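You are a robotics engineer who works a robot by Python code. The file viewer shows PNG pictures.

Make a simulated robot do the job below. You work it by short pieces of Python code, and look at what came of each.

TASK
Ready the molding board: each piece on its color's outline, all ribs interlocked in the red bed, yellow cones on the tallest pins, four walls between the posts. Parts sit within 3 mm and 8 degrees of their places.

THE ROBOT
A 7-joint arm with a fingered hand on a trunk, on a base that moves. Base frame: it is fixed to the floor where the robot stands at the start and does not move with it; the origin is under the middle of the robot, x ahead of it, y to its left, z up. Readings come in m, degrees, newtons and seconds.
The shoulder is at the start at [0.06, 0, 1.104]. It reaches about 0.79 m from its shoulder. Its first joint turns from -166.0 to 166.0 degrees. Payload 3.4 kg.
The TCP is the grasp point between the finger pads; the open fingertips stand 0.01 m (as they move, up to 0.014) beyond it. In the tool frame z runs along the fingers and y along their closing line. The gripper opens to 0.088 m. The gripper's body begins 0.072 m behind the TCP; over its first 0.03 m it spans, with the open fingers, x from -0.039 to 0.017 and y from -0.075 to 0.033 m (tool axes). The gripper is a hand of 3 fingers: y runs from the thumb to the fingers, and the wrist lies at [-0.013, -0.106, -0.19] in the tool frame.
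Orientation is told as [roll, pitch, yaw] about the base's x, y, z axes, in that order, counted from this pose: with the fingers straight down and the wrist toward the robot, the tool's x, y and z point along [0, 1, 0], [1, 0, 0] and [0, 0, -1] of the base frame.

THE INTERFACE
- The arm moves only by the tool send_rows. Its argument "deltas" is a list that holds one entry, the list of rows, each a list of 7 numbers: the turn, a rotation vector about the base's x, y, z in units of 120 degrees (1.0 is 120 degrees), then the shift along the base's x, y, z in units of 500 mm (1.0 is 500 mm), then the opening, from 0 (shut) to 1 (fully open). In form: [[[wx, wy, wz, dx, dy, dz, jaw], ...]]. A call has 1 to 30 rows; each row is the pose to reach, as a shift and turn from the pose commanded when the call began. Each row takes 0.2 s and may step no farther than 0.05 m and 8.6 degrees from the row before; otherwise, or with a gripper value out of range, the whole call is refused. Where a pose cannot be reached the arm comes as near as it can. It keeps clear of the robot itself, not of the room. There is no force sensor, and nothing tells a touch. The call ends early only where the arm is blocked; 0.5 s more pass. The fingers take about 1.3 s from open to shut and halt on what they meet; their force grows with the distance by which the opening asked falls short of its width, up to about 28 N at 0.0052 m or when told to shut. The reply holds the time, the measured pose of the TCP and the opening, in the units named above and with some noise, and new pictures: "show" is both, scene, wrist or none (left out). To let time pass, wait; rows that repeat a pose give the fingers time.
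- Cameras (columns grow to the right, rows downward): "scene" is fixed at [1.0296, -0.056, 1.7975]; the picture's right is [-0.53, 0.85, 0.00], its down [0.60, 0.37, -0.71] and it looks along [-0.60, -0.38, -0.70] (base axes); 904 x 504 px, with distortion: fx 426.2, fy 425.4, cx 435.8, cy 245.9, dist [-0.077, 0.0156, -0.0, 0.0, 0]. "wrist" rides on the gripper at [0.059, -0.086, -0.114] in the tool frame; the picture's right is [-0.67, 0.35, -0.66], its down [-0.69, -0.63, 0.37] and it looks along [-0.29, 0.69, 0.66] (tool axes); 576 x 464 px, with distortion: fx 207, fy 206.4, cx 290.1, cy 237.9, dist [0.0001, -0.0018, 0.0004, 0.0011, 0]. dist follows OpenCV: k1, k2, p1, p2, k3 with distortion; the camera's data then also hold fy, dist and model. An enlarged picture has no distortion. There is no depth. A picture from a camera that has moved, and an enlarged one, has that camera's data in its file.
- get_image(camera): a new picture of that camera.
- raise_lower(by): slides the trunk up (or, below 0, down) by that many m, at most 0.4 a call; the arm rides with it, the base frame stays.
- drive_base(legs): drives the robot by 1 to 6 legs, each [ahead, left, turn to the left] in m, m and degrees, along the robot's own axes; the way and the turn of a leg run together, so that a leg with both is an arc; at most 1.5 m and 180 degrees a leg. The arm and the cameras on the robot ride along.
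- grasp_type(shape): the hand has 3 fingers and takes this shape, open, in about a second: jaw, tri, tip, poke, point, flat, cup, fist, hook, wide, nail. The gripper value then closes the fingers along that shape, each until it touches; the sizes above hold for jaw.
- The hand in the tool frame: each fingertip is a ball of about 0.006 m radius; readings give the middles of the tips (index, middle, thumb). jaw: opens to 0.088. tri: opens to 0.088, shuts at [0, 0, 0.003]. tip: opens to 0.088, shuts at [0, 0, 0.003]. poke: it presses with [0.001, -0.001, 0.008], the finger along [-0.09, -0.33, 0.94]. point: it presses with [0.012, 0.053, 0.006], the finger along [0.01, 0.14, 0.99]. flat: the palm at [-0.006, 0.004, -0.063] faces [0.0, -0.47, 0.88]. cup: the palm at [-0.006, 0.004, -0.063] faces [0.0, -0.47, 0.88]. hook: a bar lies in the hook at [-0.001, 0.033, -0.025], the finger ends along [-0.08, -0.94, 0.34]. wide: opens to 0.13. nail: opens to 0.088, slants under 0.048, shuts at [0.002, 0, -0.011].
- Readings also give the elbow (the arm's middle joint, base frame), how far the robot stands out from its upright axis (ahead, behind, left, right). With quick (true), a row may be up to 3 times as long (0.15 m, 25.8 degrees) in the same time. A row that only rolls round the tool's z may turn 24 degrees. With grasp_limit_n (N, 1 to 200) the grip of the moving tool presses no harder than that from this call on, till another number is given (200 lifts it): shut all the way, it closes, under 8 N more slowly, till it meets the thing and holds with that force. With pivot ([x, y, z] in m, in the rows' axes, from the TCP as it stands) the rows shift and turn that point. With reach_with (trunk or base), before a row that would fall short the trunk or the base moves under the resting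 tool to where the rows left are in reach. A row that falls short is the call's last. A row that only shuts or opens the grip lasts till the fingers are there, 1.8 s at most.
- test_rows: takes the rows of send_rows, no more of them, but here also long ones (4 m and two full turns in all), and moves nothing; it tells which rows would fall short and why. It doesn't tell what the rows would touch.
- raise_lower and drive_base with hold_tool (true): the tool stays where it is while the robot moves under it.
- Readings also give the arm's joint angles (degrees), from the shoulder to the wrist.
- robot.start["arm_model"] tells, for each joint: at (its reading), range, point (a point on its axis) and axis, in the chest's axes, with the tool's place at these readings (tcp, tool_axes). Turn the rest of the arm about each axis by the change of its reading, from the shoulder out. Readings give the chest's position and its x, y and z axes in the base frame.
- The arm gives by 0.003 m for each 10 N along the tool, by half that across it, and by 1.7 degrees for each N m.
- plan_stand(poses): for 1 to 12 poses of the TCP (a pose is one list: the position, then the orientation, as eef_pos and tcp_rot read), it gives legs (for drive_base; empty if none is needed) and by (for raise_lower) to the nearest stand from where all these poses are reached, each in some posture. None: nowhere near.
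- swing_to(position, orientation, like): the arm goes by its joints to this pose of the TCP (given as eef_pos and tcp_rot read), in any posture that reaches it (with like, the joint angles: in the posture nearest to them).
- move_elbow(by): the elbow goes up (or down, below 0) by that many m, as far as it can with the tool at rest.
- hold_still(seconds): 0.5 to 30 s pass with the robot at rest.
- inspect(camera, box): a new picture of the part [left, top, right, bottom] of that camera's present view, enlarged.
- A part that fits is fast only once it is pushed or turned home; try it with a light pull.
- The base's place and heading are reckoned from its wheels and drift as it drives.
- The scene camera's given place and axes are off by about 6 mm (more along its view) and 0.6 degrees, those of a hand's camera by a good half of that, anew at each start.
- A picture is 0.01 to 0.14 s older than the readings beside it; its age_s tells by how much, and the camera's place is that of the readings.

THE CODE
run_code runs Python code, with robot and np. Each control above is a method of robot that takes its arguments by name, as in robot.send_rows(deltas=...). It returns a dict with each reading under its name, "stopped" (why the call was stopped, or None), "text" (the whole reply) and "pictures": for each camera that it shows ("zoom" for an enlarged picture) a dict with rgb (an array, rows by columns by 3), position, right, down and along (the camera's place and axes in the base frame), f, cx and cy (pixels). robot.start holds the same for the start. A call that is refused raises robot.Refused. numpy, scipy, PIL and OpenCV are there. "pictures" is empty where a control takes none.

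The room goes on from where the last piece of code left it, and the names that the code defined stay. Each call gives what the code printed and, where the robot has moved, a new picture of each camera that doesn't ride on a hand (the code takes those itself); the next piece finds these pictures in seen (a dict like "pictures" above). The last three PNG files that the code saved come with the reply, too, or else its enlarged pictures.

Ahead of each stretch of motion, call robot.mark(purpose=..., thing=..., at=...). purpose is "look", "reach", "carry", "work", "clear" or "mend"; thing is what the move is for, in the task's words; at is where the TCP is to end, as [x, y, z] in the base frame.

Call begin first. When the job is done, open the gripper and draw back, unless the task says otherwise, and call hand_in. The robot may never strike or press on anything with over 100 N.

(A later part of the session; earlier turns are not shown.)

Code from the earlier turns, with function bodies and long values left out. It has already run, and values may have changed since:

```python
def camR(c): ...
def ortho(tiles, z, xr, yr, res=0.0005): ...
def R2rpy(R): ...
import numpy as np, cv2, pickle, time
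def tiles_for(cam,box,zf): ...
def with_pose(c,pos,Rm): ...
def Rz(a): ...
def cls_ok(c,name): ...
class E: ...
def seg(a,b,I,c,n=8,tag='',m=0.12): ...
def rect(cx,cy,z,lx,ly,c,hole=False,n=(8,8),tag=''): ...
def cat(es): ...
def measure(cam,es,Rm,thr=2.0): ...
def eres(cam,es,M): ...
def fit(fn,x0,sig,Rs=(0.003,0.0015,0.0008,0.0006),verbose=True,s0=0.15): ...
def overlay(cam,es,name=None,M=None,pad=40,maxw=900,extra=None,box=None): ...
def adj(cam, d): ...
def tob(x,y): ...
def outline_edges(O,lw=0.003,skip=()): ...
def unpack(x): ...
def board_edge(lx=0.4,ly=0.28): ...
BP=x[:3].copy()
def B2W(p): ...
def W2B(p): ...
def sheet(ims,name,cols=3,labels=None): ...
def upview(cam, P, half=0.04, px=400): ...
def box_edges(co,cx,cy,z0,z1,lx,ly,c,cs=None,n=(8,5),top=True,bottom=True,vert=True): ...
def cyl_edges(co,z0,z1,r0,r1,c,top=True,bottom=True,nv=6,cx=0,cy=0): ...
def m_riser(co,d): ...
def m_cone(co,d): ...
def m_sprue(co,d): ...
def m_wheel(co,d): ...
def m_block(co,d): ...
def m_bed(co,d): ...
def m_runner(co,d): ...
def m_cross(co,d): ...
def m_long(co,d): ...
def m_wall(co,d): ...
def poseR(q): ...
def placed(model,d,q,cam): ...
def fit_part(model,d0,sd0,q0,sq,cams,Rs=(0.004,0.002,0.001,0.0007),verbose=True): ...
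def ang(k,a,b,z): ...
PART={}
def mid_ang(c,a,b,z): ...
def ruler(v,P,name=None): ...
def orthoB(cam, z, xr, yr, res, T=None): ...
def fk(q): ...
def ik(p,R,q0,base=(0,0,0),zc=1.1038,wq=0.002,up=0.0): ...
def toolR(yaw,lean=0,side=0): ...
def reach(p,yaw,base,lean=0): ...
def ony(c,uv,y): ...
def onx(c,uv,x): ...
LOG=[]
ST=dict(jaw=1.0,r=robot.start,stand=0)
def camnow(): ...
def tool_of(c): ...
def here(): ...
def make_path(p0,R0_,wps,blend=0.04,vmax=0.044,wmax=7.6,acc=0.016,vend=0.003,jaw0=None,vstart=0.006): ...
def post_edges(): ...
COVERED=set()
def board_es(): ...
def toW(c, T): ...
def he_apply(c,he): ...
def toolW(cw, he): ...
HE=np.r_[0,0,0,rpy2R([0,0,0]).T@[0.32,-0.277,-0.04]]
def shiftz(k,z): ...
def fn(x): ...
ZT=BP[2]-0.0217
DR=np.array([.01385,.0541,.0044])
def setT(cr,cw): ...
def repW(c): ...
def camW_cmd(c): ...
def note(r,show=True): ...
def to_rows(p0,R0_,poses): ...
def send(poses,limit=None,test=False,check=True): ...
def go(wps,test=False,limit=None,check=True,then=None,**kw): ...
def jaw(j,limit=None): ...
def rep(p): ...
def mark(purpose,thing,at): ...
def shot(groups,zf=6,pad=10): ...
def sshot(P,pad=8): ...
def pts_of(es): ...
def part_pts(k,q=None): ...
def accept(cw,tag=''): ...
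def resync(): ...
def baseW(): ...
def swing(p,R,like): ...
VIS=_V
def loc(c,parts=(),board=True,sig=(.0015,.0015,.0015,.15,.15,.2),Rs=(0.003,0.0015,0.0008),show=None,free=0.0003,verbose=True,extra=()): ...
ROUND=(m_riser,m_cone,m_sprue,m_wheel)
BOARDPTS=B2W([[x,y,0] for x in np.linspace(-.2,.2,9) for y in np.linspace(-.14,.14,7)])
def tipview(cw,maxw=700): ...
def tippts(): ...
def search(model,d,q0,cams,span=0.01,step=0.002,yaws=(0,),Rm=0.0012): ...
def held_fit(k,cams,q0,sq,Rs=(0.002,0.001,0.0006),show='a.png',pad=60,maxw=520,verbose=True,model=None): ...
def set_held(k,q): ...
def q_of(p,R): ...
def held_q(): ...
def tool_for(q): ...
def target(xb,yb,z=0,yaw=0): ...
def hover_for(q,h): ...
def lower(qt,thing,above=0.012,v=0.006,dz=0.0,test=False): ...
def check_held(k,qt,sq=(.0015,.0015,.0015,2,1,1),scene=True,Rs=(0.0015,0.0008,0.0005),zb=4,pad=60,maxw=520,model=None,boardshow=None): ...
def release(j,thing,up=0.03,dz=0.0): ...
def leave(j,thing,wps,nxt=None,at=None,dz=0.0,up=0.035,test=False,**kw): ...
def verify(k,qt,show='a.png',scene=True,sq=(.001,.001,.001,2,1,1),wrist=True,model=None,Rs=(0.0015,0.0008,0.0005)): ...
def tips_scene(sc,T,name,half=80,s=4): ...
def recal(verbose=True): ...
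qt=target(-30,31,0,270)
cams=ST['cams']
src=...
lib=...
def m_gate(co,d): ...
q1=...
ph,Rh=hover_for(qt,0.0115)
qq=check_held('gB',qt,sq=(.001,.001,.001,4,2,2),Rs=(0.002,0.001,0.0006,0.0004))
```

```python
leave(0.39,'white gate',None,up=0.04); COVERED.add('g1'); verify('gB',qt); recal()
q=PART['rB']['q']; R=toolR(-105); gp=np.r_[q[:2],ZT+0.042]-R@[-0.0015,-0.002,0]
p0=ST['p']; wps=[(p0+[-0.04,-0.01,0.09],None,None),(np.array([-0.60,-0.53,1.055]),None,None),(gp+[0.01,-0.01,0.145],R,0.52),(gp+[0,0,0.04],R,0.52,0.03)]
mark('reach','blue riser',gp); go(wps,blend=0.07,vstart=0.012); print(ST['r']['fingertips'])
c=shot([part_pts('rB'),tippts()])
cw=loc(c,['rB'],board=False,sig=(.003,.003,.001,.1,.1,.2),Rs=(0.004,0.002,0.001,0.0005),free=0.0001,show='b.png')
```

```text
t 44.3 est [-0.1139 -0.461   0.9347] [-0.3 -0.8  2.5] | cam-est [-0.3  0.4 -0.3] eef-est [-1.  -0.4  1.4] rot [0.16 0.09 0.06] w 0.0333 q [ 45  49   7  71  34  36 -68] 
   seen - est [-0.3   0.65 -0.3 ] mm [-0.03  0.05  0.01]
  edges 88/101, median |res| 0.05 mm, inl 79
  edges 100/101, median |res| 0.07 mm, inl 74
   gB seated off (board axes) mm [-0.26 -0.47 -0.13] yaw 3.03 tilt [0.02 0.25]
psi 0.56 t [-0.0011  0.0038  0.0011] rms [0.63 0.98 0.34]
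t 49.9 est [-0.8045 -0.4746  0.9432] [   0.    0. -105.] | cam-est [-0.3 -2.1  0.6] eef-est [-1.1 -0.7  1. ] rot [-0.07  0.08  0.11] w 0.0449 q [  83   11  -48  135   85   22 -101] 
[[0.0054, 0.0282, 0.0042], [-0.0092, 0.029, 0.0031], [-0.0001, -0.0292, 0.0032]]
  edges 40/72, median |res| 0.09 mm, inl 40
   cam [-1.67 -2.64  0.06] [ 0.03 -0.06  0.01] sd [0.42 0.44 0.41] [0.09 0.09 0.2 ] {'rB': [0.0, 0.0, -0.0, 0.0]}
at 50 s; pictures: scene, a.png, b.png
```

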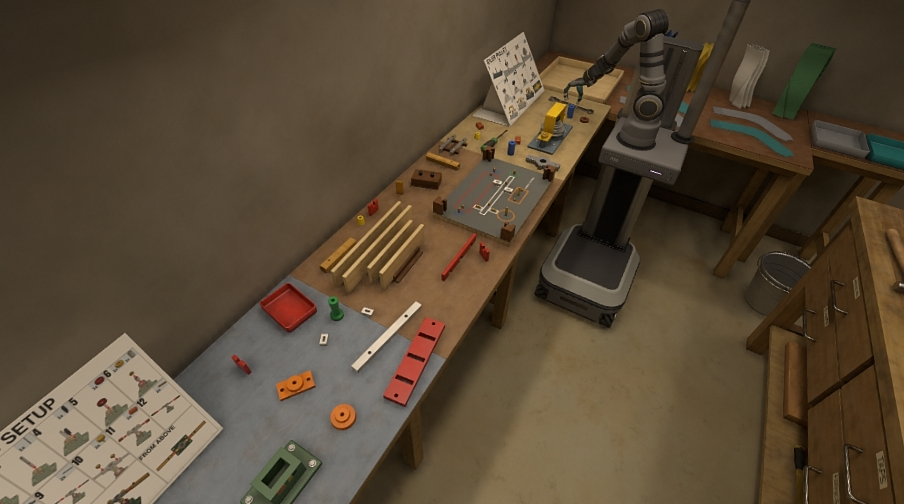

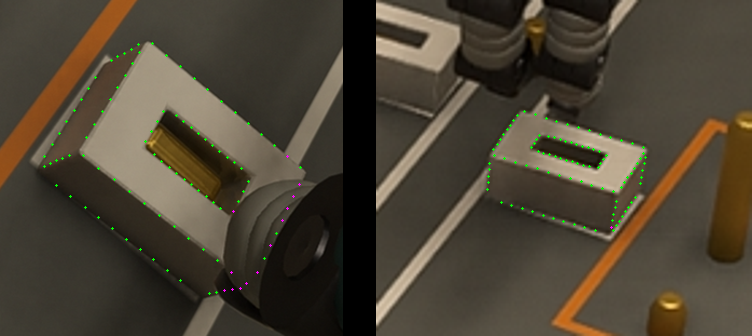

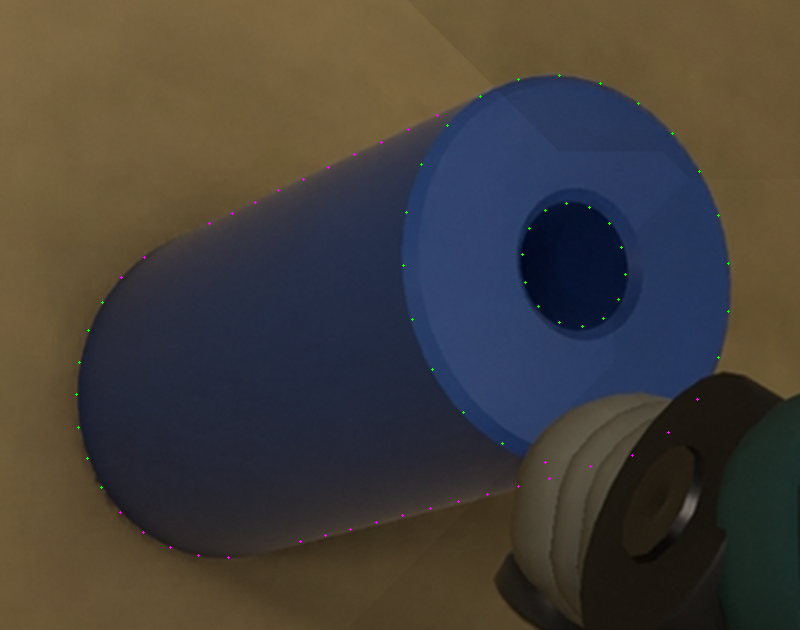

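```python
src=open('lib2.py').read()
src=src.replace("        pk=[k for k","""        deep=None
        if C[i] in('blue','green','red','yellow','orange') and TAG[i] in('sil','bot','vert'):
            qd=np.clip(uv[i]+n[i]*(R*0.5+0.0025*pxm[i]),0,[W-1,H-1]).astype(int); deep=cls_ok(img[qd[1],qd[0]].astype(float),C[i])
        pk=[k for k""").replace("if not cls_ok(ci,C[i]): continue","if not (cls_ok(ci,C[i]) or (deep and not cls_ok(co,C[i]))): continue").replace("    P,T,I,C=cat(es); uv=proj(cam,P); t=","    TAG=np.concatenate([[e.tag]*len(e.P) for e in es]); P,T,I,C=cat(es); uv=proj(cam,P); t=")
open('lib2.py','w').write(src); exec(src)
qq,dd,sd,Ms,ce=fit_part(m_riser,DR,[.0003,.001,.0003],PART['rB']['q'],[.001,.001,0,0],[cw],Rs=(0.001,0.0005)); print(qq,dd)
accept(cw,'part')
mark('reach','blue riser',gp)
go([(gp+[0,0,0.024],R,None,0.02),(gp,R,None,0.014)],blend=0.006,then=0.0,limit=6); print(ST['r']['fingertips'])
c=shot([part_pts('rB'),tippts()])
qq,sd=held_fit('rB',[c],np.r_[q,0,0],[.002,.002,.0003,0,1.5,1.5],Rs=(0.002,0.001,0.0006,0.0004),pad=60); set_held('rB',qq)
```

```text
edges 50/72, median |res| 0.02 mm, inl 49
[-0.8055 -0.4723  0.8612  0.    ] [0.0139 0.0538 0.0046]
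   seen - est [-1.54 -2.58 -0.05] mm [ 0.03 -0.06  0.01]
t 52.8 est [-0.8045 -0.4746  0.9032] [   0.    0. -105.] | cam-est [1.9 1.4 1.2] eef-est [1.4 0.3 1.4] rot [0.03 0.17 0.11] w 0.0206 q [  86   21  -46  136  106   27 -119] 
[[0.0051, 0.0152, 0.0042], [-0.0094, 0.0153, 0.003], [0.0001, -0.0193, 0.0023]]
  edges 50/72, median |res| 0.07 mm, inl 50
   in tool [-2.92 -2.75 41.77] pose [-0.8066 -0.4712  0.8615  0.      1.4519  0.1719]
at 53 s; pictures: scene, a.png
```

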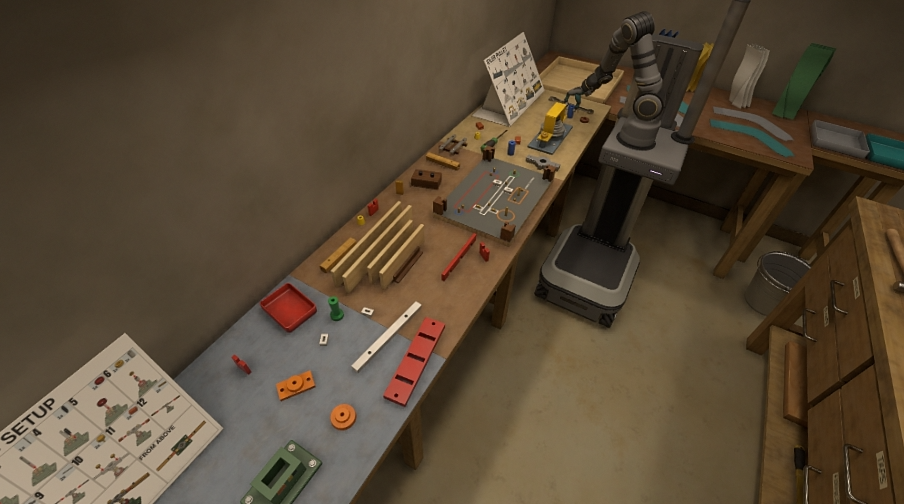

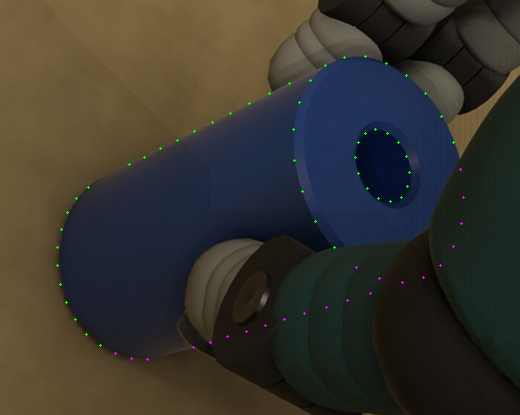

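```python
DR=np.array([.0139,.054,.00455]); PART['rA']['d']=DR; PART['rB']['d']=DR
ST['hR']=ST['R'].T@Rz(0); ST['hp'][:2]=[-0.002,-0.002]
qt=target(-115,-65,0,60); ph,Rh=hover_for(qt,0.026); print(ph,R2rpy(Rh))
mark('carry','blue riser',tool_for(qt)[0]); p0=ST['p']
go([(p0+[0.01,-0.01,0.17],ST['R'],None),(np.array([-0.60,-0.53,1.085]),None,None),(ph+[-0.02,0,0.075],Rh,None),(ph,Rh,None,0.025)],blend=0.07); print(ST['r']['fingertips'])
qq=check_held('rB',qt,sq=(.002,.002,.001,0,3,3),Rs=(0.003,0.0015,0.0008,0.0004))
```

```text
[-0.1977 -0.5589  0.9507] [  0.       0.     -44.1261]
t 58.5 est [-0.1977 -0.5589  0.9507] [  0.    0.  -44.1] | cam-est [0.9 1.1 0.6] eef-est [1.9 0.7 2.6] rot [-0.29  0.1  -0.26] w 0.0202 q [51 40  6 83 -7 20  2] 
[[0.0053, 0.0149, 0.004], [-0.0094, 0.0153, 0.003], [0.0001, -0.0193, 0.0023]]
  edges 565/756, median |res| 0.06 mm, inl 551
   cam [2.35 1.49 0.57] [-0.24  0.02 -0.21] sd [0.1  0.11 0.1 ] [0.03 0.02 0.01] {}
   seen - est [1.94 0.94 0.99] mm [-0.24  0.02 -0.21]
  edges 51/72, median |res| 0.04 mm, inl 51
  edges 67/72, median |res| 0.13 mm, inl 51
   in tool [-3.45 -1.76 42.01] pose [-0.1995 -0.5594  0.9097 60.6662  1.0363  0.924 ]
   off target (board axes) mm [ 1.07 -0.45 26.76] yaw -0.21 tilt [1.04 0.92] sd [0.08 0.08 0.06 0.   0.11 0.11]
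at 58 s; pictures: scene, a.png
```

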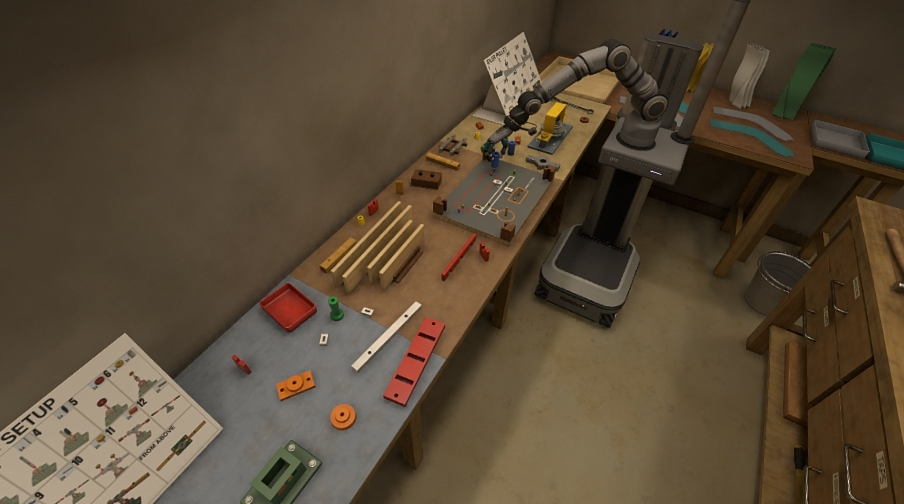

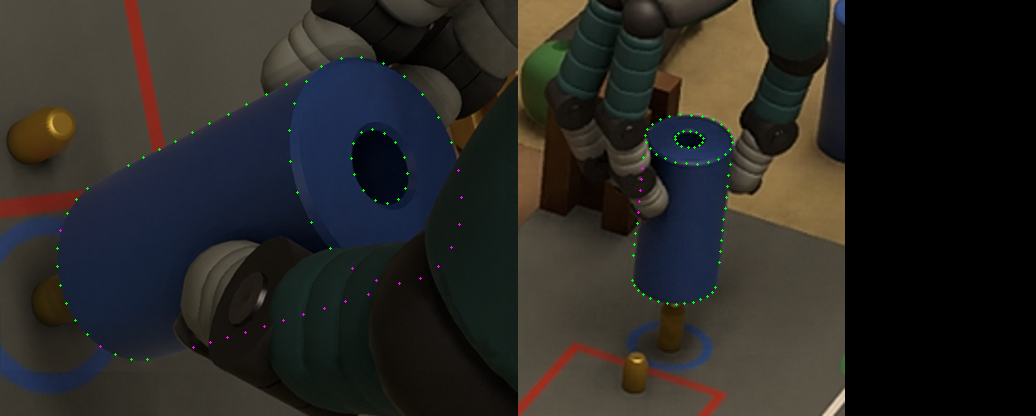

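```python
lower(qt,'blue riser',0.021,v=0.008,dz=0.0); print(ST['r']['fingertips'])
qq=check_held('rB',qt,sq=(.002,.002,.002,0,3,3),Rs=(0.003,0.0015,0.0008,0.0004),maxw=400)
```

```text
t 59.7 est [-0.1979 -0.5578  0.925 ] [  1.   -0.9 -44.1] | cam-est [-0.6  0.2  0. ] eef-est [0.1 0.3 1.1] rot [ 0.09 -0.23  0.25] w 0.0202 q [53 42  8 85 -6 15  0] 
[[0.0053, 0.0149, 0.004], [-0.0094, 0.0153, 0.003], [0.0001, -0.0193, 0.0023]]
  edges 536/756, median |res| 0.06 mm, inl 524
   cam [-1.12  0.06  0.76] [ 0.06 -0.17  0.27] sd [0.09 0.09 0.1 ] [0.03 0.02 0.01] {}
   seen - est [-0.31  0.29  0.72] mm [ 0.06 -0.17  0.27]
  edges 53/72, median |res| 0.06 mm, inl 53
  edges 67/72, median |res| 0.17 mm, inl 49
   in tool [-3.26 -2.02 42.11] pose [-0.2008 -0.5583  0.8835 61.1458  0.1448 -0.4696]
   off target (board axes) mm [-0.22  0.64  0.6 ] yaw 0.27 tilt [ 0.14 -0.47] sd [0.08 0.08 0.06 0.   0.11 0.12]
at 60 s; pictures: scene, a.png
```

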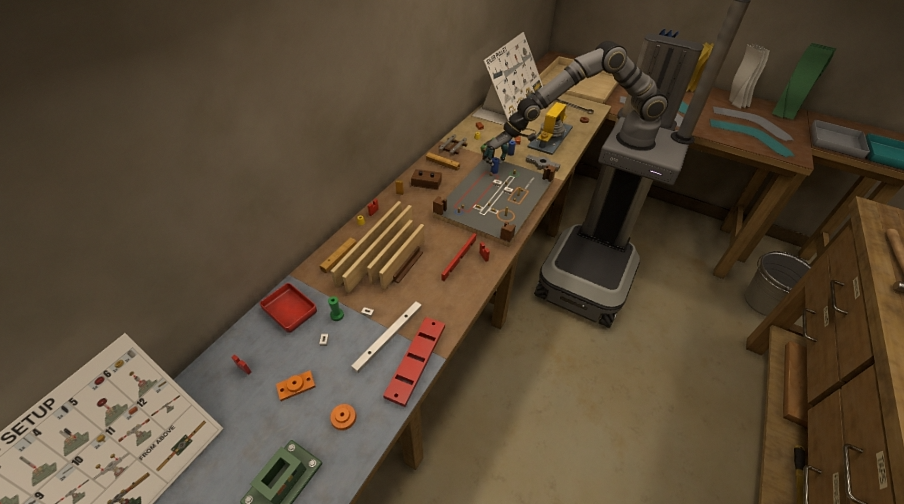

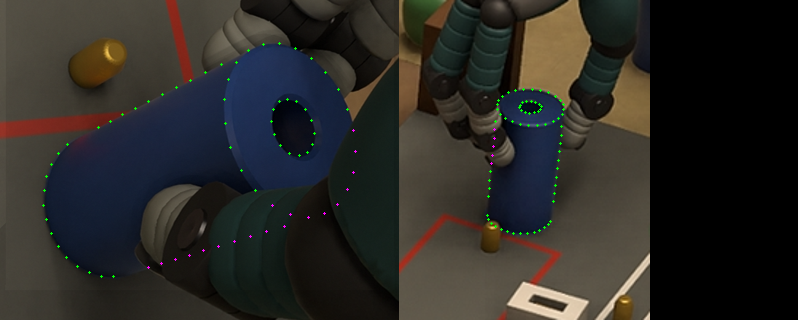

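```python
leave(0.52,'blue riser',None,up=0.05); COVERED.add('ri1'); verify('rB',qt,sq=(.001,.001,.001,0,1,1))
q=PART['rA']['q']; R=toolR(-42); gp=np.r_[q[:2],ZT+0.042]-R@[-0.002,-0.002,0]
mark('reach','blue riser',gp); go([(gp+[0.02,0,0.085],R,0.52),(gp+[0,0,0.04],R,0.52,0.03)],blend=0.05,vstart=0.012)
c=shot([part_pts('rA'),tippts(),(BOARDPTS,4)])
cw=loc(c,['rA'],board=True,sig=(.002,.002,.001,.15,.15,.2),Rs=(0.003,0.0015,0.0007),free=0.001)
qa=PART['rA']['q'].copy(); qa[:4]+=ST['dq']['rA']; overlay(cw,placed(m_riser,DR,qa,cw),'b.png',None,pad=60,maxw=450)
```

```text
t 62.2 est [-0.1982 -0.5575  0.9757] [  1.1  -1.  -43.9] | cam-est [ 0.4 -0.4 -2.6] eef-est [ 0.8  0.1 -0.5] rot [ 0.02 -0.12 -0.03] w 0.0448 q [54 37  9 84 -5 21  0] 
   seen - est [ 0.29  0.28 -1.14] mm [-0.05 -0.04 -0.02]
  edges 68/72, median |res| 0.05 mm, inl 67
  edges 72/72, median |res| 0.15 mm, inl 60
   rB seated off (board axes) mm [-0.34  0.27  0.32] yaw 0.00 tilt [-0.04  0.24]
t 64.0 est [-0.374  -0.5704  0.9432] [  0.   0. -42.] | cam-est [-0.   1.5  0.2] eef-est [-1.1  1.   1.1] rot [-0.01 -0.05  0.  ] w 0.0448 q [ 97  29  33 110   9  13 -38] 
  edges 462/780, median |res| 0.06 mm, inl 450
   cam [-0.48  0.69  0.9 ] [-0.09  0.03 -0.02] sd [0.08 0.13 0.14] [0.04 0.02 0.01] {'rA': [0.13, -0.04, 0.04, 0.0]}
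at 64 s; pictures: scene, a.png, b.png
```

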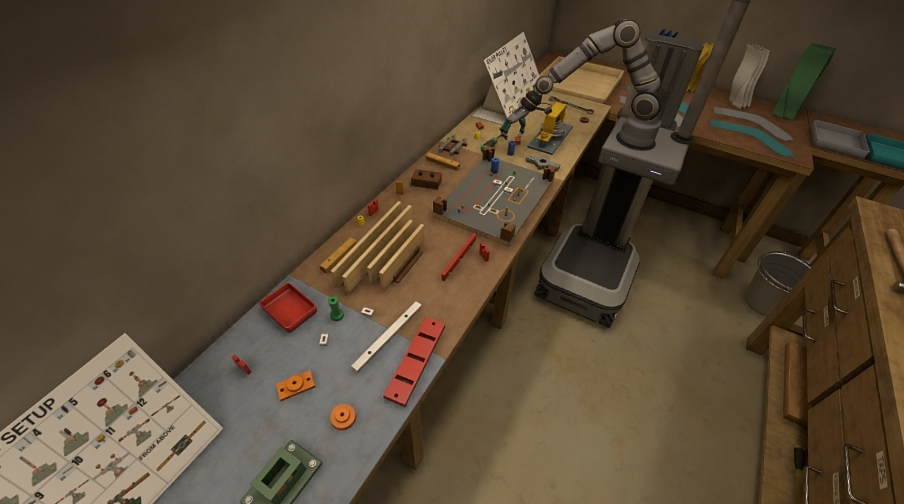

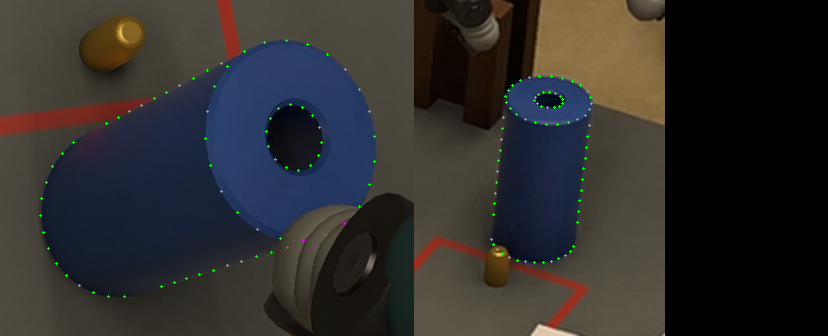

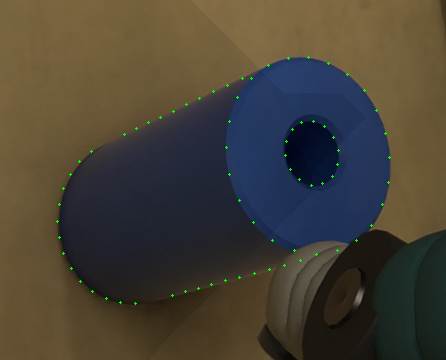

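```python
accept(cw,'board'); recal(); PART['rA']['q']=qa; q=qa; gp=np.r_[q[:2],ZT+0.042]-R@[-0.002,-0.002,0]
mark('reach','blue riser',gp)
go([(gp+[0,0,0.024],R,None,0.02),(gp,R,None,0.014)],blend=0.006,then=0.0,limit=6); print(ST['r']['fingertips'])
c=shot([part_pts('rA'),tippts()])
qq,sd=held_fit('rA',[c],np.r_[q,0,0],[.002,.002,.0003,0,1.5,1.5],Rs=(0.002,0.001,0.0006,0.0004),pad=60,maxw=400); set_held('rA',qq)
qt=target(155,-65,0,-85)
mark('carry','blue riser',tool_for(qt)[0])
go([(ST['p']+[0,0,0.05],None,None),(ST['p']+[0.05,0.06,0.135],None,None)],blend=0.04)
print(baseW())
```

```text
seen - est [-0.58  0.51  1.04] mm [-0.09  0.03 -0.02]
psi 0.56 t [-0.0011  0.0038  0.0013] rms [0.67 0.89 0.48]
t 66.9 est [-0.3739 -0.5705  0.9032] [  0.   0. -42.] | cam-est [ 0.6 -0.8 -1.6] eef-est [0.6 0.5 0.2] rot [-0.06 -0.04  0.02] w 0.0223 q [ 95  35  31 110   7   7 -39] 
[[0.0049, 0.0171, 0.0031], [-0.0093, 0.0164, 0.0028], [-0.0002, -0.0177, 0.0013]]
  edges 25/72, median |res| 0.07 mm, inl 23
   in tool [-1.07 -2.11 41.86] pose [-0.3762 -0.5699  0.8614  0.      0.9939  1.4148]
t 68.7 est [-0.3239 -0.5105  1.0382] [  0.   0. -42.] | cam-est [ 1.5 -1.1 -0.9] eef-est [ 1.  -0.3  1. ] rot [-0.08 -0.07 -0.  ] w 0.0217 q [ 85  10  31 112   9  24 -22] 
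(np.float64(-0.6657800941355523), np.float64(-0.14760329950224055), np.float64(0.26211831324079343))
at 69 s; pictures: scene, a.png
```

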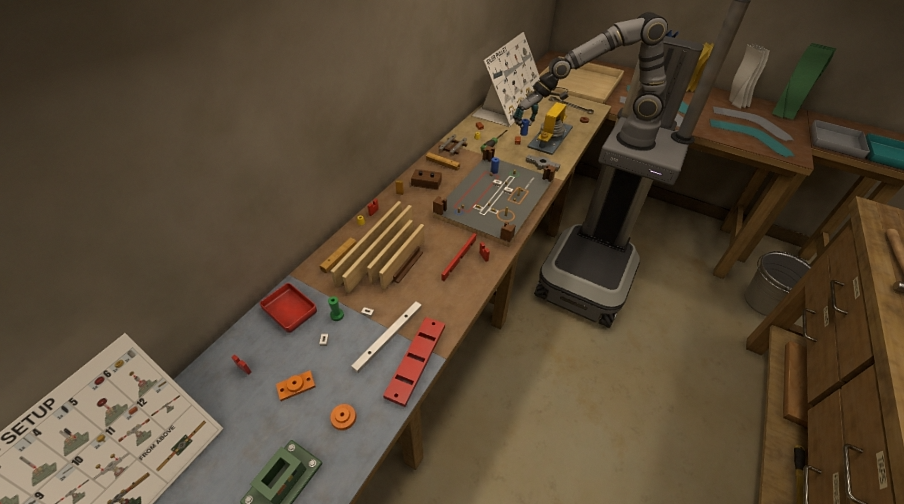

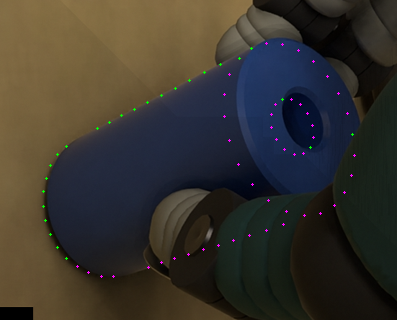

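```python
lib=r'''
def leg_to(b,g):
    th=(g[2]-b[2]); d=Rz(-b[2])@np.array([g[0]-b[0],g[1]-b[1],0])
    if abs(th)>1e-6: h=np.radians(th)/2; d=Rz(-th/2)@d*h/np.sin(h)
    return [float(d[0]),float(d[1]),float(th)]
def drive(goals):
    b=baseW(); legs=[]
    for g in goals: legs.append(leg_to(b,g)); b=g
    print('legs',np.round(legs,3).tolist()); r=robot.drive_base(legs=legs); ST['stand']+=1; ST['r']=r
    c=camnow(); ST['p'],ST['R']=toolW(repW(c),HE); ST['cp'],ST['cR']=tool_of(c); note(r); LOG[-1]['resync']=True
    print('base',np.round(baseW(),3),'stands out',r['stands out']); return r
def relocate(show=None,parts=(),zb=4):
    c=shot([(BOARDPTS,zb)]+[part_pts(k) for k in parts])
    cw=loc(c,parts,sig=(.01,.01,.002,.15,.15,.8),Rs=(0.012,0.006,0.003,0.0015,0.0008),show=show); accept(cw,'board'); recal(); print('base',np.round(baseW(),3)); return cw
'''
open('lib13.py','w').write(lib); exec(lib)
b=baseW()
drive([(-0.20,-0.095,b[2]),(0.30,-0.108,-89.2)])
```

```text
legs [[0.466, 0.05, 0.0], [0.406, 0.378, -89.462]]
t 75.4 est [-0.045  -0.4705  1.0372] [   0.     0.  -128.7] | cam-est [0. 0. 0.] eef-est [0.4 0.  1.6] rot [0. 0. 0.] w 0.0209 q [ 85  10  31 112   9  24 -22] 
base [  0.294  -0.109 -86.638] stands out [0.379, 0.268, 0.28, 0.407]
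at 75 s; pictures: scene
```

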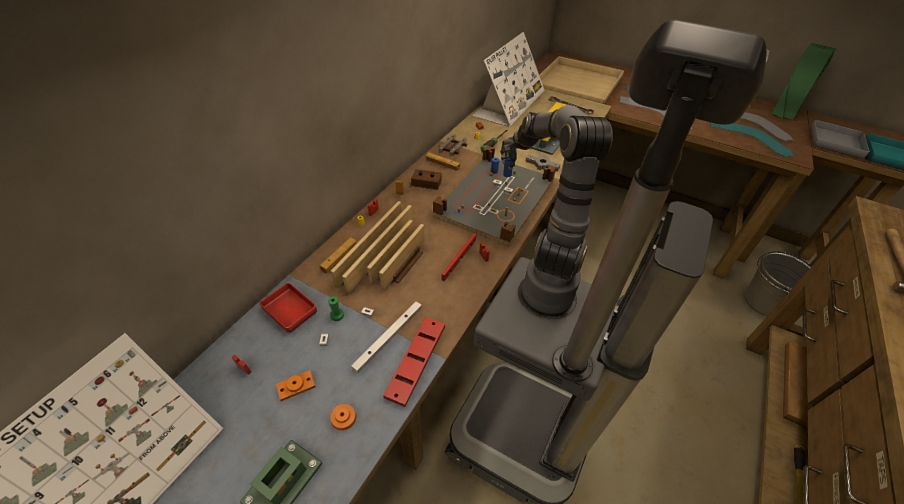

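```python
print(ST['r']['text'])
cw=relocate('b.png')
c=shot([part_pts('rA',held_q())],pad=16); sc=sshot(part_pts('rA',held_q()),14)
qq,sd=held_fit('rA',[c,sc],held_q(),[.003,.003,.001,0,4,4],Rs=(0.005,0.003,0.0015,0.0008,0.0004),pad=60,maxw=450); set_held('rA',qq)
```

```text
time_s: 75.4
eef_pos: [-0.0481, -0.4739, 1.0375]
tcp_rot: [-0.1, 0.0, -129.3]
width: 0.0209
shape: jaw
fingertips: [[0.0048, 0.0165, 0.0029], [-0.0093, 0.0164, 0.0028], [-0.0004, -0.0181, 0.0034]]
joint angles: [85.4, 10.0, 30.6, 112.0, 9.0, 23.6, -21.8]
elbow: [0.2284, -0.204, 1.3561]
trunk travel left (down, up): [-0.577, 0.013]
robot x, y, heading: [0.2936, -0.1159, -87.2]
stands out: [0.379, 0.268, 0.28, 0.407]
chest position: [0.2948, -0.1134, 1.1036]
chest axes: [[0.0525, -0.9986, 0.0007], [0.9986, 0.0525, 0.0001], [-0.0002, 0.0007, 1.0]]
cut short: leg 2
  edges 58/708, median |res| 0.04 mm, inl 48
   cam [ 4.64 -4.02  0.35] [ 0.02 -0.09 -2.37] sd [0.42 0.67 0.57] [0.14 0.09 0.06] {}
   seen - est [3.7  0.08 0.18] mm [ 0.02 -0.09 -2.37]
psi -1.80 t [0.0219 0.0017 0.0017] rms [0. 0. 0.]
base [  0.312  -0.123 -89.004]
  edges 54/72, median |res| 0.03 mm, inl 54
  edges 3/72, median |res| 1.66 mm, inl 0
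   in tool [-2.21 -2.13 40.54] pose [ -0.0415  -0.4674   0.9968 -89.0881   0.9868   2.5993]
at 75 s; pictures: b.png, a.png
```

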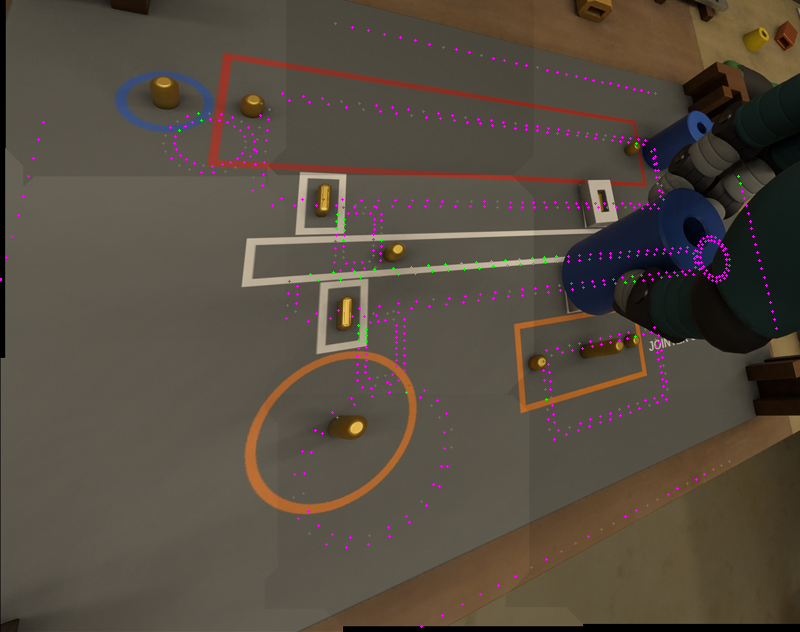

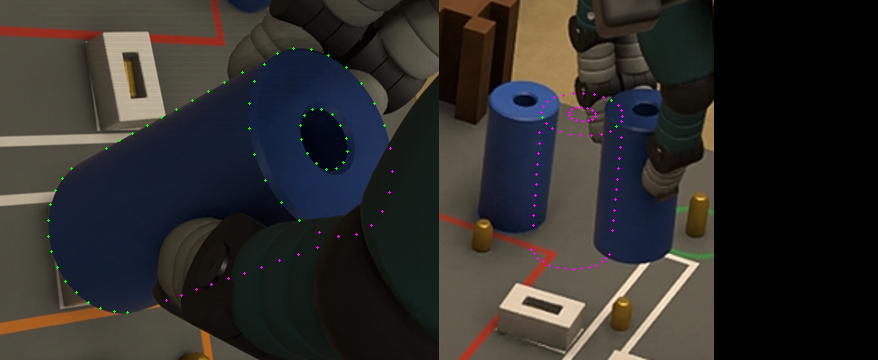

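```python
lib=r'''
def coarse(c,span=0.04,yaws=np.arange(-4,4.1,0.5),extra=()):
    res=0.001; pts={}
    for e in board_es()+list(extra):
        if e.c in('white','red','orange','green','blue') and abs(e.P[:,2]-BP[2]).max()<1e-4: pts.setdefault(e.c,[]).append(e.P+e.I*0.0015)
    pts={k:np.vstack(v) for k,v in pts.items()}
    o,xs,ys=ortho([c],BP[2],(BP[0]-.3,BP[0]+.3),(BP[1]-.24,BP[1]+.24),res); f=o.astype(float); Mk={}
    for k in pts:
        m=cls_ok(f,k)
        if k=='white': m&=f[...,0]>115
        Mk[k]=cv2.GaussianBlur(m.astype(np.float32),(0,0),1.2); Mk[k]-=cv2.GaussianBlur(m.astype(np.float32),(0,0),5)
    o0=np.array(c['position']); o0[2]=BP[2]; n=int(span/res); best=(-1,)
    for a in yaws:
        acc=np.zeros((2*n+1,2*n+1),np.float32)
        for k,P in pts.items():
            Q=(P-o0)@Rz(a).T+o0; iu=np.round((Q[:,0]-xs[0])/res).astype(int); iv=np.round((ys[0]-Q[:,1])/res).astype(int)
            for u,v in zip(iu,iv):
                if u-n>=0 and v-n>=0 and u+n<len(xs) and v+n<len(ys): acc+=Mk[k][v-n:v+n+1,u-n:u+n+1]
        v,u=np.unravel_index(acc.argmax(),acc.shape)
        if acc[v,u]>best[0]: best=(acc[v,u],a,(u-n)*res,-(v-n)*res)
    s,a,dx,dy=best; print('   coarse',best)
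    # the board seems turned by a about o0 and shifted by d: move the camera the other way
    return with_pose(c,np.array(c['position'])-Rz(-a)@[dx,dy,0],camR(c)@Rz(-a).T)
def relocate(show=None,parts=(),zb=4,c=None):
    c=c or shot([(BOARDPTS,zb)]+[part_pts(k) for k in parts])
    cw=loc(coarse(c),parts,sig=(.003,.003,.002,.15,.15,.6),Rs=(0.003,0.0015,0.0008),show=show); accept(cw,'board'); recal(); print('base',np.round(baseW(),3)); return cw
'''
open('lib14.py','w').write(lib); exec(lib)
VIS.pop()
cw=relocate('b.png')
c=shot([part_pts('rA',held_q())],pad=16); sc=sshot(part_pts('rA',held_q()),14)
qq,sd=held_fit('rA',[c,sc],held_q(),[.003,.003,.001,0,4,4],Rs=(0.003,0.0015,0.0008,0.0004),pad=60,maxw=450); set_held('rA',qq)
```

```text
coarse (np.float32(243.27068), np.float64(0.0), np.float64(0.016), np.float64(-0.017))
  edges 549/708, median |res| 0.06 mm, inl 497
   cam [ 1.12 -0.09 -0.61] [-0.    0.14 -0.01] sd [0.17 0.18 0.12] [0.04 0.03 0.01] {}
   seen - est [-15.16  16.93  -0.37] mm [-0.    0.14 -0.01]
psi -1.82 t [0.0072 0.0186 0.0011] rms [0. 0. 0.]
base [  0.297  -0.107 -89.018]
  edges 54/72, median |res| 0.04 mm, inl 54
  edges 55/72, median |res| 0.10 mm, inl 41
   in tool [-2.28 -1.97 40.81] pose [ -0.0569  -0.4505   0.9962 -89.1086   0.876    2.5905]
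at 75 s; pictures: b.png, a.png
```

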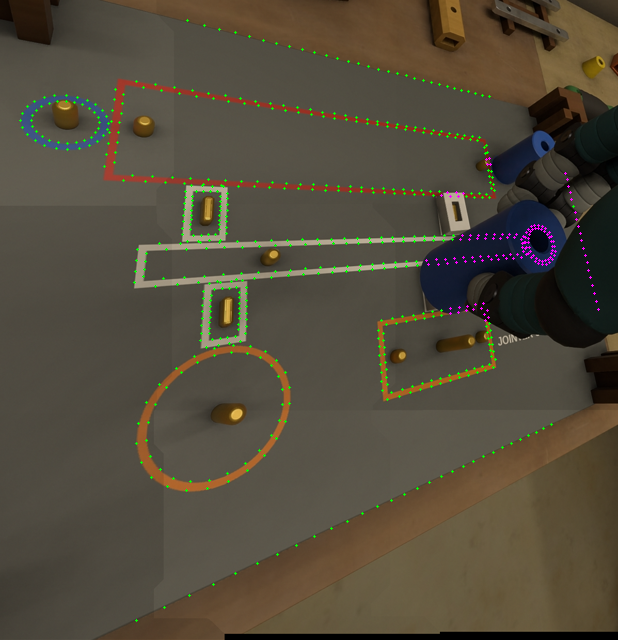

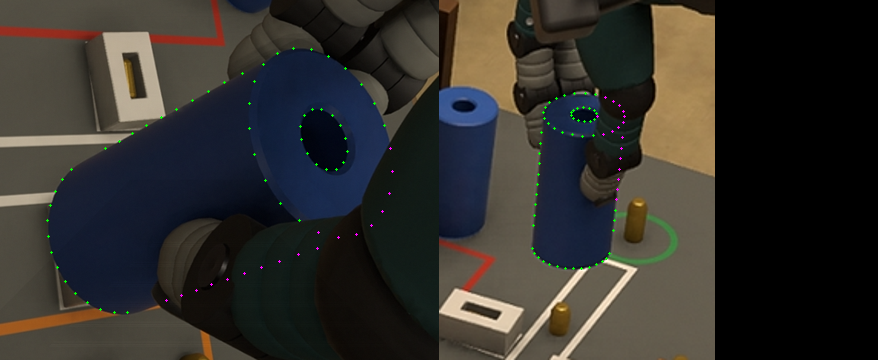

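```python
qt=target(155,-65,0,-85); ph,Rh=hover_for(qt,0.026); print(ph,R2rpy(Rh))
mark('carry','blue riser',tool_for(qt)[0])
go([(ph+[-0.005,0.005,0.055],Rh,None),(ph,Rh,None,0.025)],blend=0.05); print(ST['r']['fingertips'])
qq=check_held('rA',qt,sq=(.002,.002,.001,0,3,3),Rs=(0.003,0.0015,0.0008,0.0004),maxw=400)
```

```text
[ 0.0705 -0.5559  0.9498] [   1.0488   -2.5249 -126.1266]
t 77.6 est [ 0.0705 -0.5559  0.9498] [   1.    -2.5 -126.1] | cam-est [1.7 0.5 0.3] eef-est [0.8 0.2 0.7] rot [-0.1   0.01  0.01] w 0.0216 q [ 29  16  -3 122 -35   2  40] 
[[0.0048, 0.0165, 0.0029], [-0.0085, 0.0167, 0.0026], [0.0, -0.0179, 0.0035]]
  edges 467/708, median |res| 0.05 mm, inl 442
   cam [0.56 0.52 0.34] [-0.14 -0.05 -0.05] sd [0.06 0.14 0.14] [0.04 0.02 0.01] {}
   seen - est [0.63 0.35 0.34] mm [-0.14 -0.05 -0.05]
  edges 51/72, median |res| 0.03 mm, inl 51
  edges 50/72, median |res| 0.06 mm, inl 45
   in tool [-1.82 -1.86 40.19] pose [  0.0704  -0.5549   0.9099 -84.1787  -0.7023  -0.9693]
   off target (board axes) mm [ 0.97 -0.09 26.98] yaw -0.05 tilt [-0.7  -0.97] sd [0.16 0.1  0.21 0.   0.14 0.11]
at 78 s; pictures: scene, a.png
```

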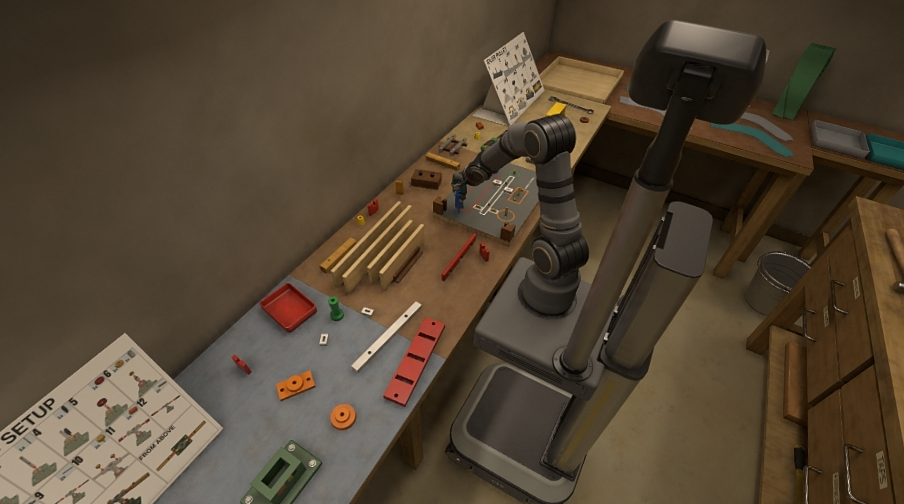

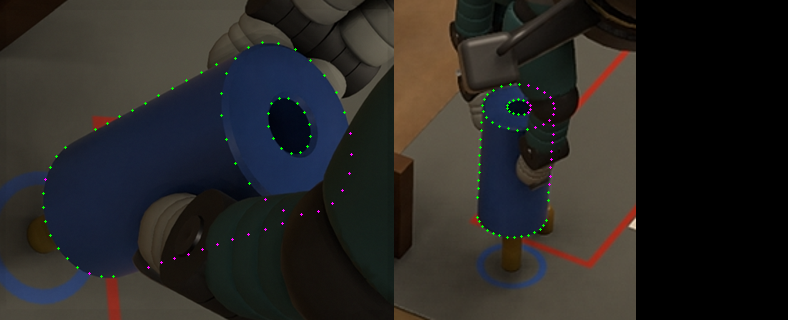

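```python
lower(qt,'blue riser',0.021,v=0.008,dz=0.0); print(ST['r']['fingertips'])
qq=check_held('rA',qt,sq=(.002,.002,.002,0,3,3),Rs=(0.003,0.0015,0.0008,0.0004),maxw=400)
B=baseW()
for name,p,yaws in [('gC',PART['gC']['q'][:3]+[0,0,.011],[13,-167]),('gD',PART['gD']['q'][:3]+[0,0,.011],[-58]),('g4',B2W([.1,-.021,.011]),[1,-179]),('g2',B2W([.09,.031,.011]),[1,-179])]:
    for y in yaws:
        D,(q,e,pts)=reach(p,y,B); print(name,y,'D %.3f'%D,'err %.1f'%e,np.round(q),pts[3])
```

```text
t 78.8 est [ 0.0698 -0.5562  0.9232] [   1.    -1.4 -126.1] | cam-est [-0.2  0.1  1.4] eef-est [-0.1  0.9  1.3] rot [-0.14  0.01  0.06] w 0.0217 q [ 24  21  -9 121 -35  -1  41] 
[[0.0048, 0.0165, 0.0029], [-0.0085, 0.0167, 0.0026], [0.0, -0.0179, 0.0035]]
  edges 416/708, median |res| 0.05 mm, inl 393
   cam [0.06 0.3  0.71] [-0.08  0.02  0.01] sd [0.06 0.12 0.14] [0.03 0.02 0.01] {}
   seen - est [0.03 0.12 0.8 ] mm [-0.08  0.02  0.01]
  edges 53/72, median |res| 0.04 mm, inl 52
  edges 50/72, median |res| 0.11 mm, inl 45
   in tool [-1.57 -2.47 40.  ] pose [  0.07    -0.5544   0.8839 -84.1143   0.4373   0.1595]
   off target (board axes) mm [0.59 0.41 0.98] yaw 0.01 tilt [0.44 0.16] sd [0.17 0.11 0.22 0.   0.14 0.12]
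gC 13 D 0.460 err 0.0 [  -7.   47.   14.   88.   37.   48. -112.] [ 0.3373 -0.3791  1.2552]
gC -167 D 0.503 err 0.0 [-52.  56. -15.  72. -20.  73. 129.] [ 0.4812 -0.3149  1.2215]
gD -58 D 0.472 err 0.0 [-52.  50. -16.  84.  21.  11.  -5.] [ 0.4689 -0.3088  1.2452]
g4 1 D 0.531 err 0.0 [  55.   60.   12.   60.   14.   88. -140.] [ 0.1058 -0.3163  1.2044]
g4 -179 D 0.376 err 0.0 [ -3.  37. -38. 113. -32.  23.  93.] [ 0.2908 -0.3461  1.2969]
g2 1 D 0.506 err 0.0 [  76.   60.   37.   71.   -7.   85. -134.] [ 0.073  -0.25    1.2121]
g2 -179 D 0.337 err 0.0 [-14.  38. -54. 123. -10.  13.  71.] [ 0.3156 -0.3464  1.2959]
at 79 s; pictures: scene, a.png
```

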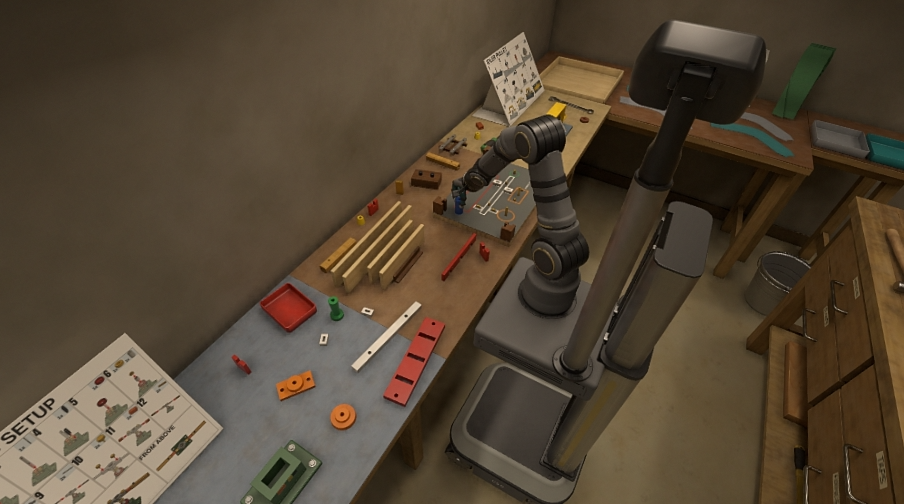

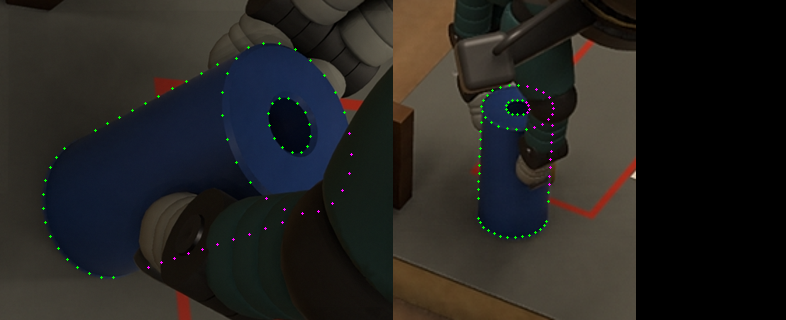

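```python
lib=r'''
def look_at(k,free=0.0002,board=False,show='b.png',others=(),maxw=450,Rs=(0.004,0.002,0.001,0.0005),sig=(.003,.003,.0008,.1,.1,.2),zf=6,fitdims=False):
    """from the hover: where is part k relative to the hand; the part's pose moves, the hand's estimate stays"""
    c=shot([(part_pts(k),zf)],pad=16); P=PART[k]; rnd=P['m'] in ROUND
    qq,dd,sd,Ms,ce=fit_part(P['m'],P['d'],np.zeros(len(P['d'])),P['q'][:4],[.003,.003,.0006,0 if rnd else 3],[c],Rs=Rs)
    print('   %s seen - expected'%k,np.round((qq-P['q'][:4])*[1000,1000,1000,1],2)); 
    if show: overlay(c,ce[0][1],show,Ms[0],pad=50,maxw=maxw)
    ST['lastc']=c; return qq
def grasp_pose(q,yaw,h,off=(-0.0015,-0.002),along=0.0,lean=0,side=0):
    R=toolR(yaw,lean,side); return np.array(q[:3])+Rz(q[3])@[along,0,h]-R@[off[0],off[1],0],R
def grip(k,thing,q,gp,R,limit,above=0.016,v=0.010,sq=(.002,.002,.0003,3,1,1),show='a.png',maxw=420,zf=6,Rs=(0.003,0.0015,0.0008,0.0004)):
    mark('reach',thing,gp)
    go([(gp+[0,0,above],R,None,0.02),(gp,R,None,v)],blend=0.006,then=0.0,limit=limit); print('   tips',ST['r']['fingertips'])
    c=shot([(part_pts(k,q),zf)],pad=16)
    qq,sd=held_fit(k,[c],np.r_[q[:4],0,0],sq,Rs=Rs,pad=60,maxw=maxw,show=show); set_held(k,qq); ST['lastc']=c; return qq
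'''
open('lib15.py','w').write(lib); exec(lib)
leave(0.52,'blue riser',None,up=0.05); COVERED.add('ri2'); verify('rA',qt,sq=(.001,.001,.001,0,1,1)); recal()
q=PART['gC']['q']; gp,R=grasp_pose(q,q[3]-270,0.011)
mark('reach','white gate',gp); go([(ST['p']+[0.05,0,0.04],None,None),(gp+[-0.01,0,0.135],R,0.39),(gp+[0,0,0.028],R,0.39,0.03)],blend=0.06,vstart=0.012)
q=look_at('gC')
```

```text
t 81.9 est [ 0.0698 -0.5561  0.974 ] [   1.1   -1.5 -126.1] | cam-est [ 0.1 -1.2 -1.7] eef-est [-1.6  0.9 -0.1] rot [-0.15 -0.05 -0.12] w 0.0434 q [ 43  14  11 120 -30   9  32] 
   seen - est [-0.87 -0.14 -1.5 ] mm [-0.04  0.07 -0.06]
  edges 69/72, median |res| 0.04 mm, inl 65
  edges 71/72, median |res| 0.06 mm, inl 60
   rA seated off (board axes) mm [-0.17  0.19  0.37] yaw 0.00 tilt [-0.34 -0.15]
psi -1.83 t [0.0069 0.0187 0.001 ] rms [0.58 0.48 0.29]
t 86.4 est [ 0.543  -0.566   0.9002] [   0.    0. -167.] | cam-est [ 1.9 -0.1  0.4] eef-est [ 0.6 -1.3 -0.2] rot [ 0.24 -0.22  0.21] w 0.0352 q [-25  55  26  73 -51  86 142] 
  edges 86/101, median |res| 0.07 mm, inl 70
   gC seen - expected [-0.58 -1.22  0.28 -0.6 ]
at 86 s; pictures: scene, a.png, b.png
```

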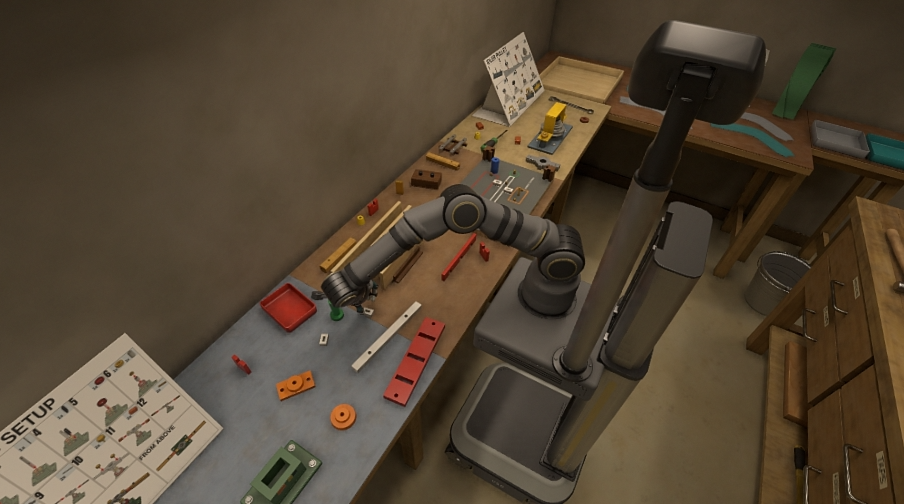

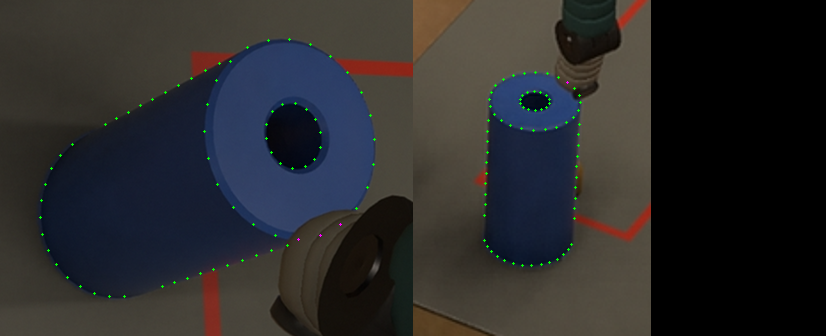

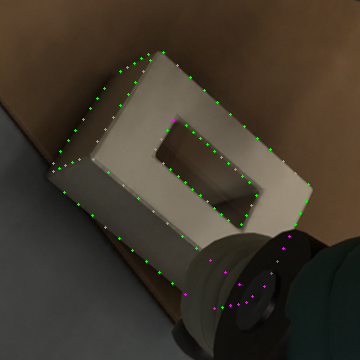

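```python
gp,R=grasp_pose(q,q[3]-270,0.011)
qq=grip('gC','white gate',q,gp,R,5,show='b.png')
qt=target(100,-21,0,90); ph,Rh=hover_for(qt,0.015); print(ph,R2rpy(Rh))
mark('carry','white gate',tool_for(qt)[0]); p0=ST['p']
go([(p0+[-0.005,0.005,0.125],ST['R'],None),(ph+[0.02,0,0.085],Rh,None),(ph,Rh,None,0.025)],blend=0.06); print(ST['r']['fingertips'])
qq=check_held('gC',qt,sq=(.001,.001,.0005,4,1.5,1.5),Rs=(0.002,0.001,0.0006,0.0004),maxw=420)
```

```text
t 89.1 est [ 0.5424 -0.5672  0.8725] [   0.     0.  -167.6] | cam-est [-0.9 -0.8 -0. ] eef-est [-0.7 -0.1  1.9] rot [ 0.13 -0.17  0.35] w 0.0138 q [-26  58  25  72 -52  83 143] 
   tips [[0.0061, 0.0135, 0.003], [-0.0091, 0.0115, 0.0039], [-0.0004, -0.0134, 0.003]]
  edges 49/101, median |res| 0.07 mm, inl 41
   in tool [-1.13 -1.98 11.01] pose [ 0.5441 -0.5657  0.8615 96.0327 -0.7378  0.6543]
[ 0.012  -0.5132  0.909 ] [  -0.7323   -0.6605 -172.739 ]
t 93.8 est [ 0.012  -0.5132  0.909 ] [  -0.7   -0.7 -172.7] | cam-est [-1.7 -1.9 -0.1] eef-est [-1.1 -0.8  1.2] rot [ 0.01 -0.15  0.1 ] w 0.0135 q [ 30  28   0 113 -66  33 108] 
[[0.0061, 0.0135, 0.003], [-0.0092, 0.0109, 0.0031], [-0.0005, -0.0152, 0.0035]]
  edges 361/660, median |res| 0.07 mm, inl 340
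   cam [-0.41 -0.45  0.77] [ 0.14 -0.18  0.09] sd [0.06 0.11 0.1 ] [0.03 0.02 0.02] {}
   seen - est [-0.14 -0.33  0.6 ] mm [ 0.14 -0.18  0.09]
  edges 64/101, median |res| 0.11 mm, inl 55
  edges 67/101, median |res| 0.12 mm, inl 52
   in tool [-1.64 -1.28 12.53] pose [ 0.0128 -0.5115  0.897  91.865  -0.3871  0.1156]
   off target (board axes) mm [-0.88  0.16 14.11] yaw 0.99 tilt [-0.39  0.12] sd [0.11 0.08 0.09 0.31 0.43 0.33]
at 94 s; pictures: scene, b.png, a.png
```

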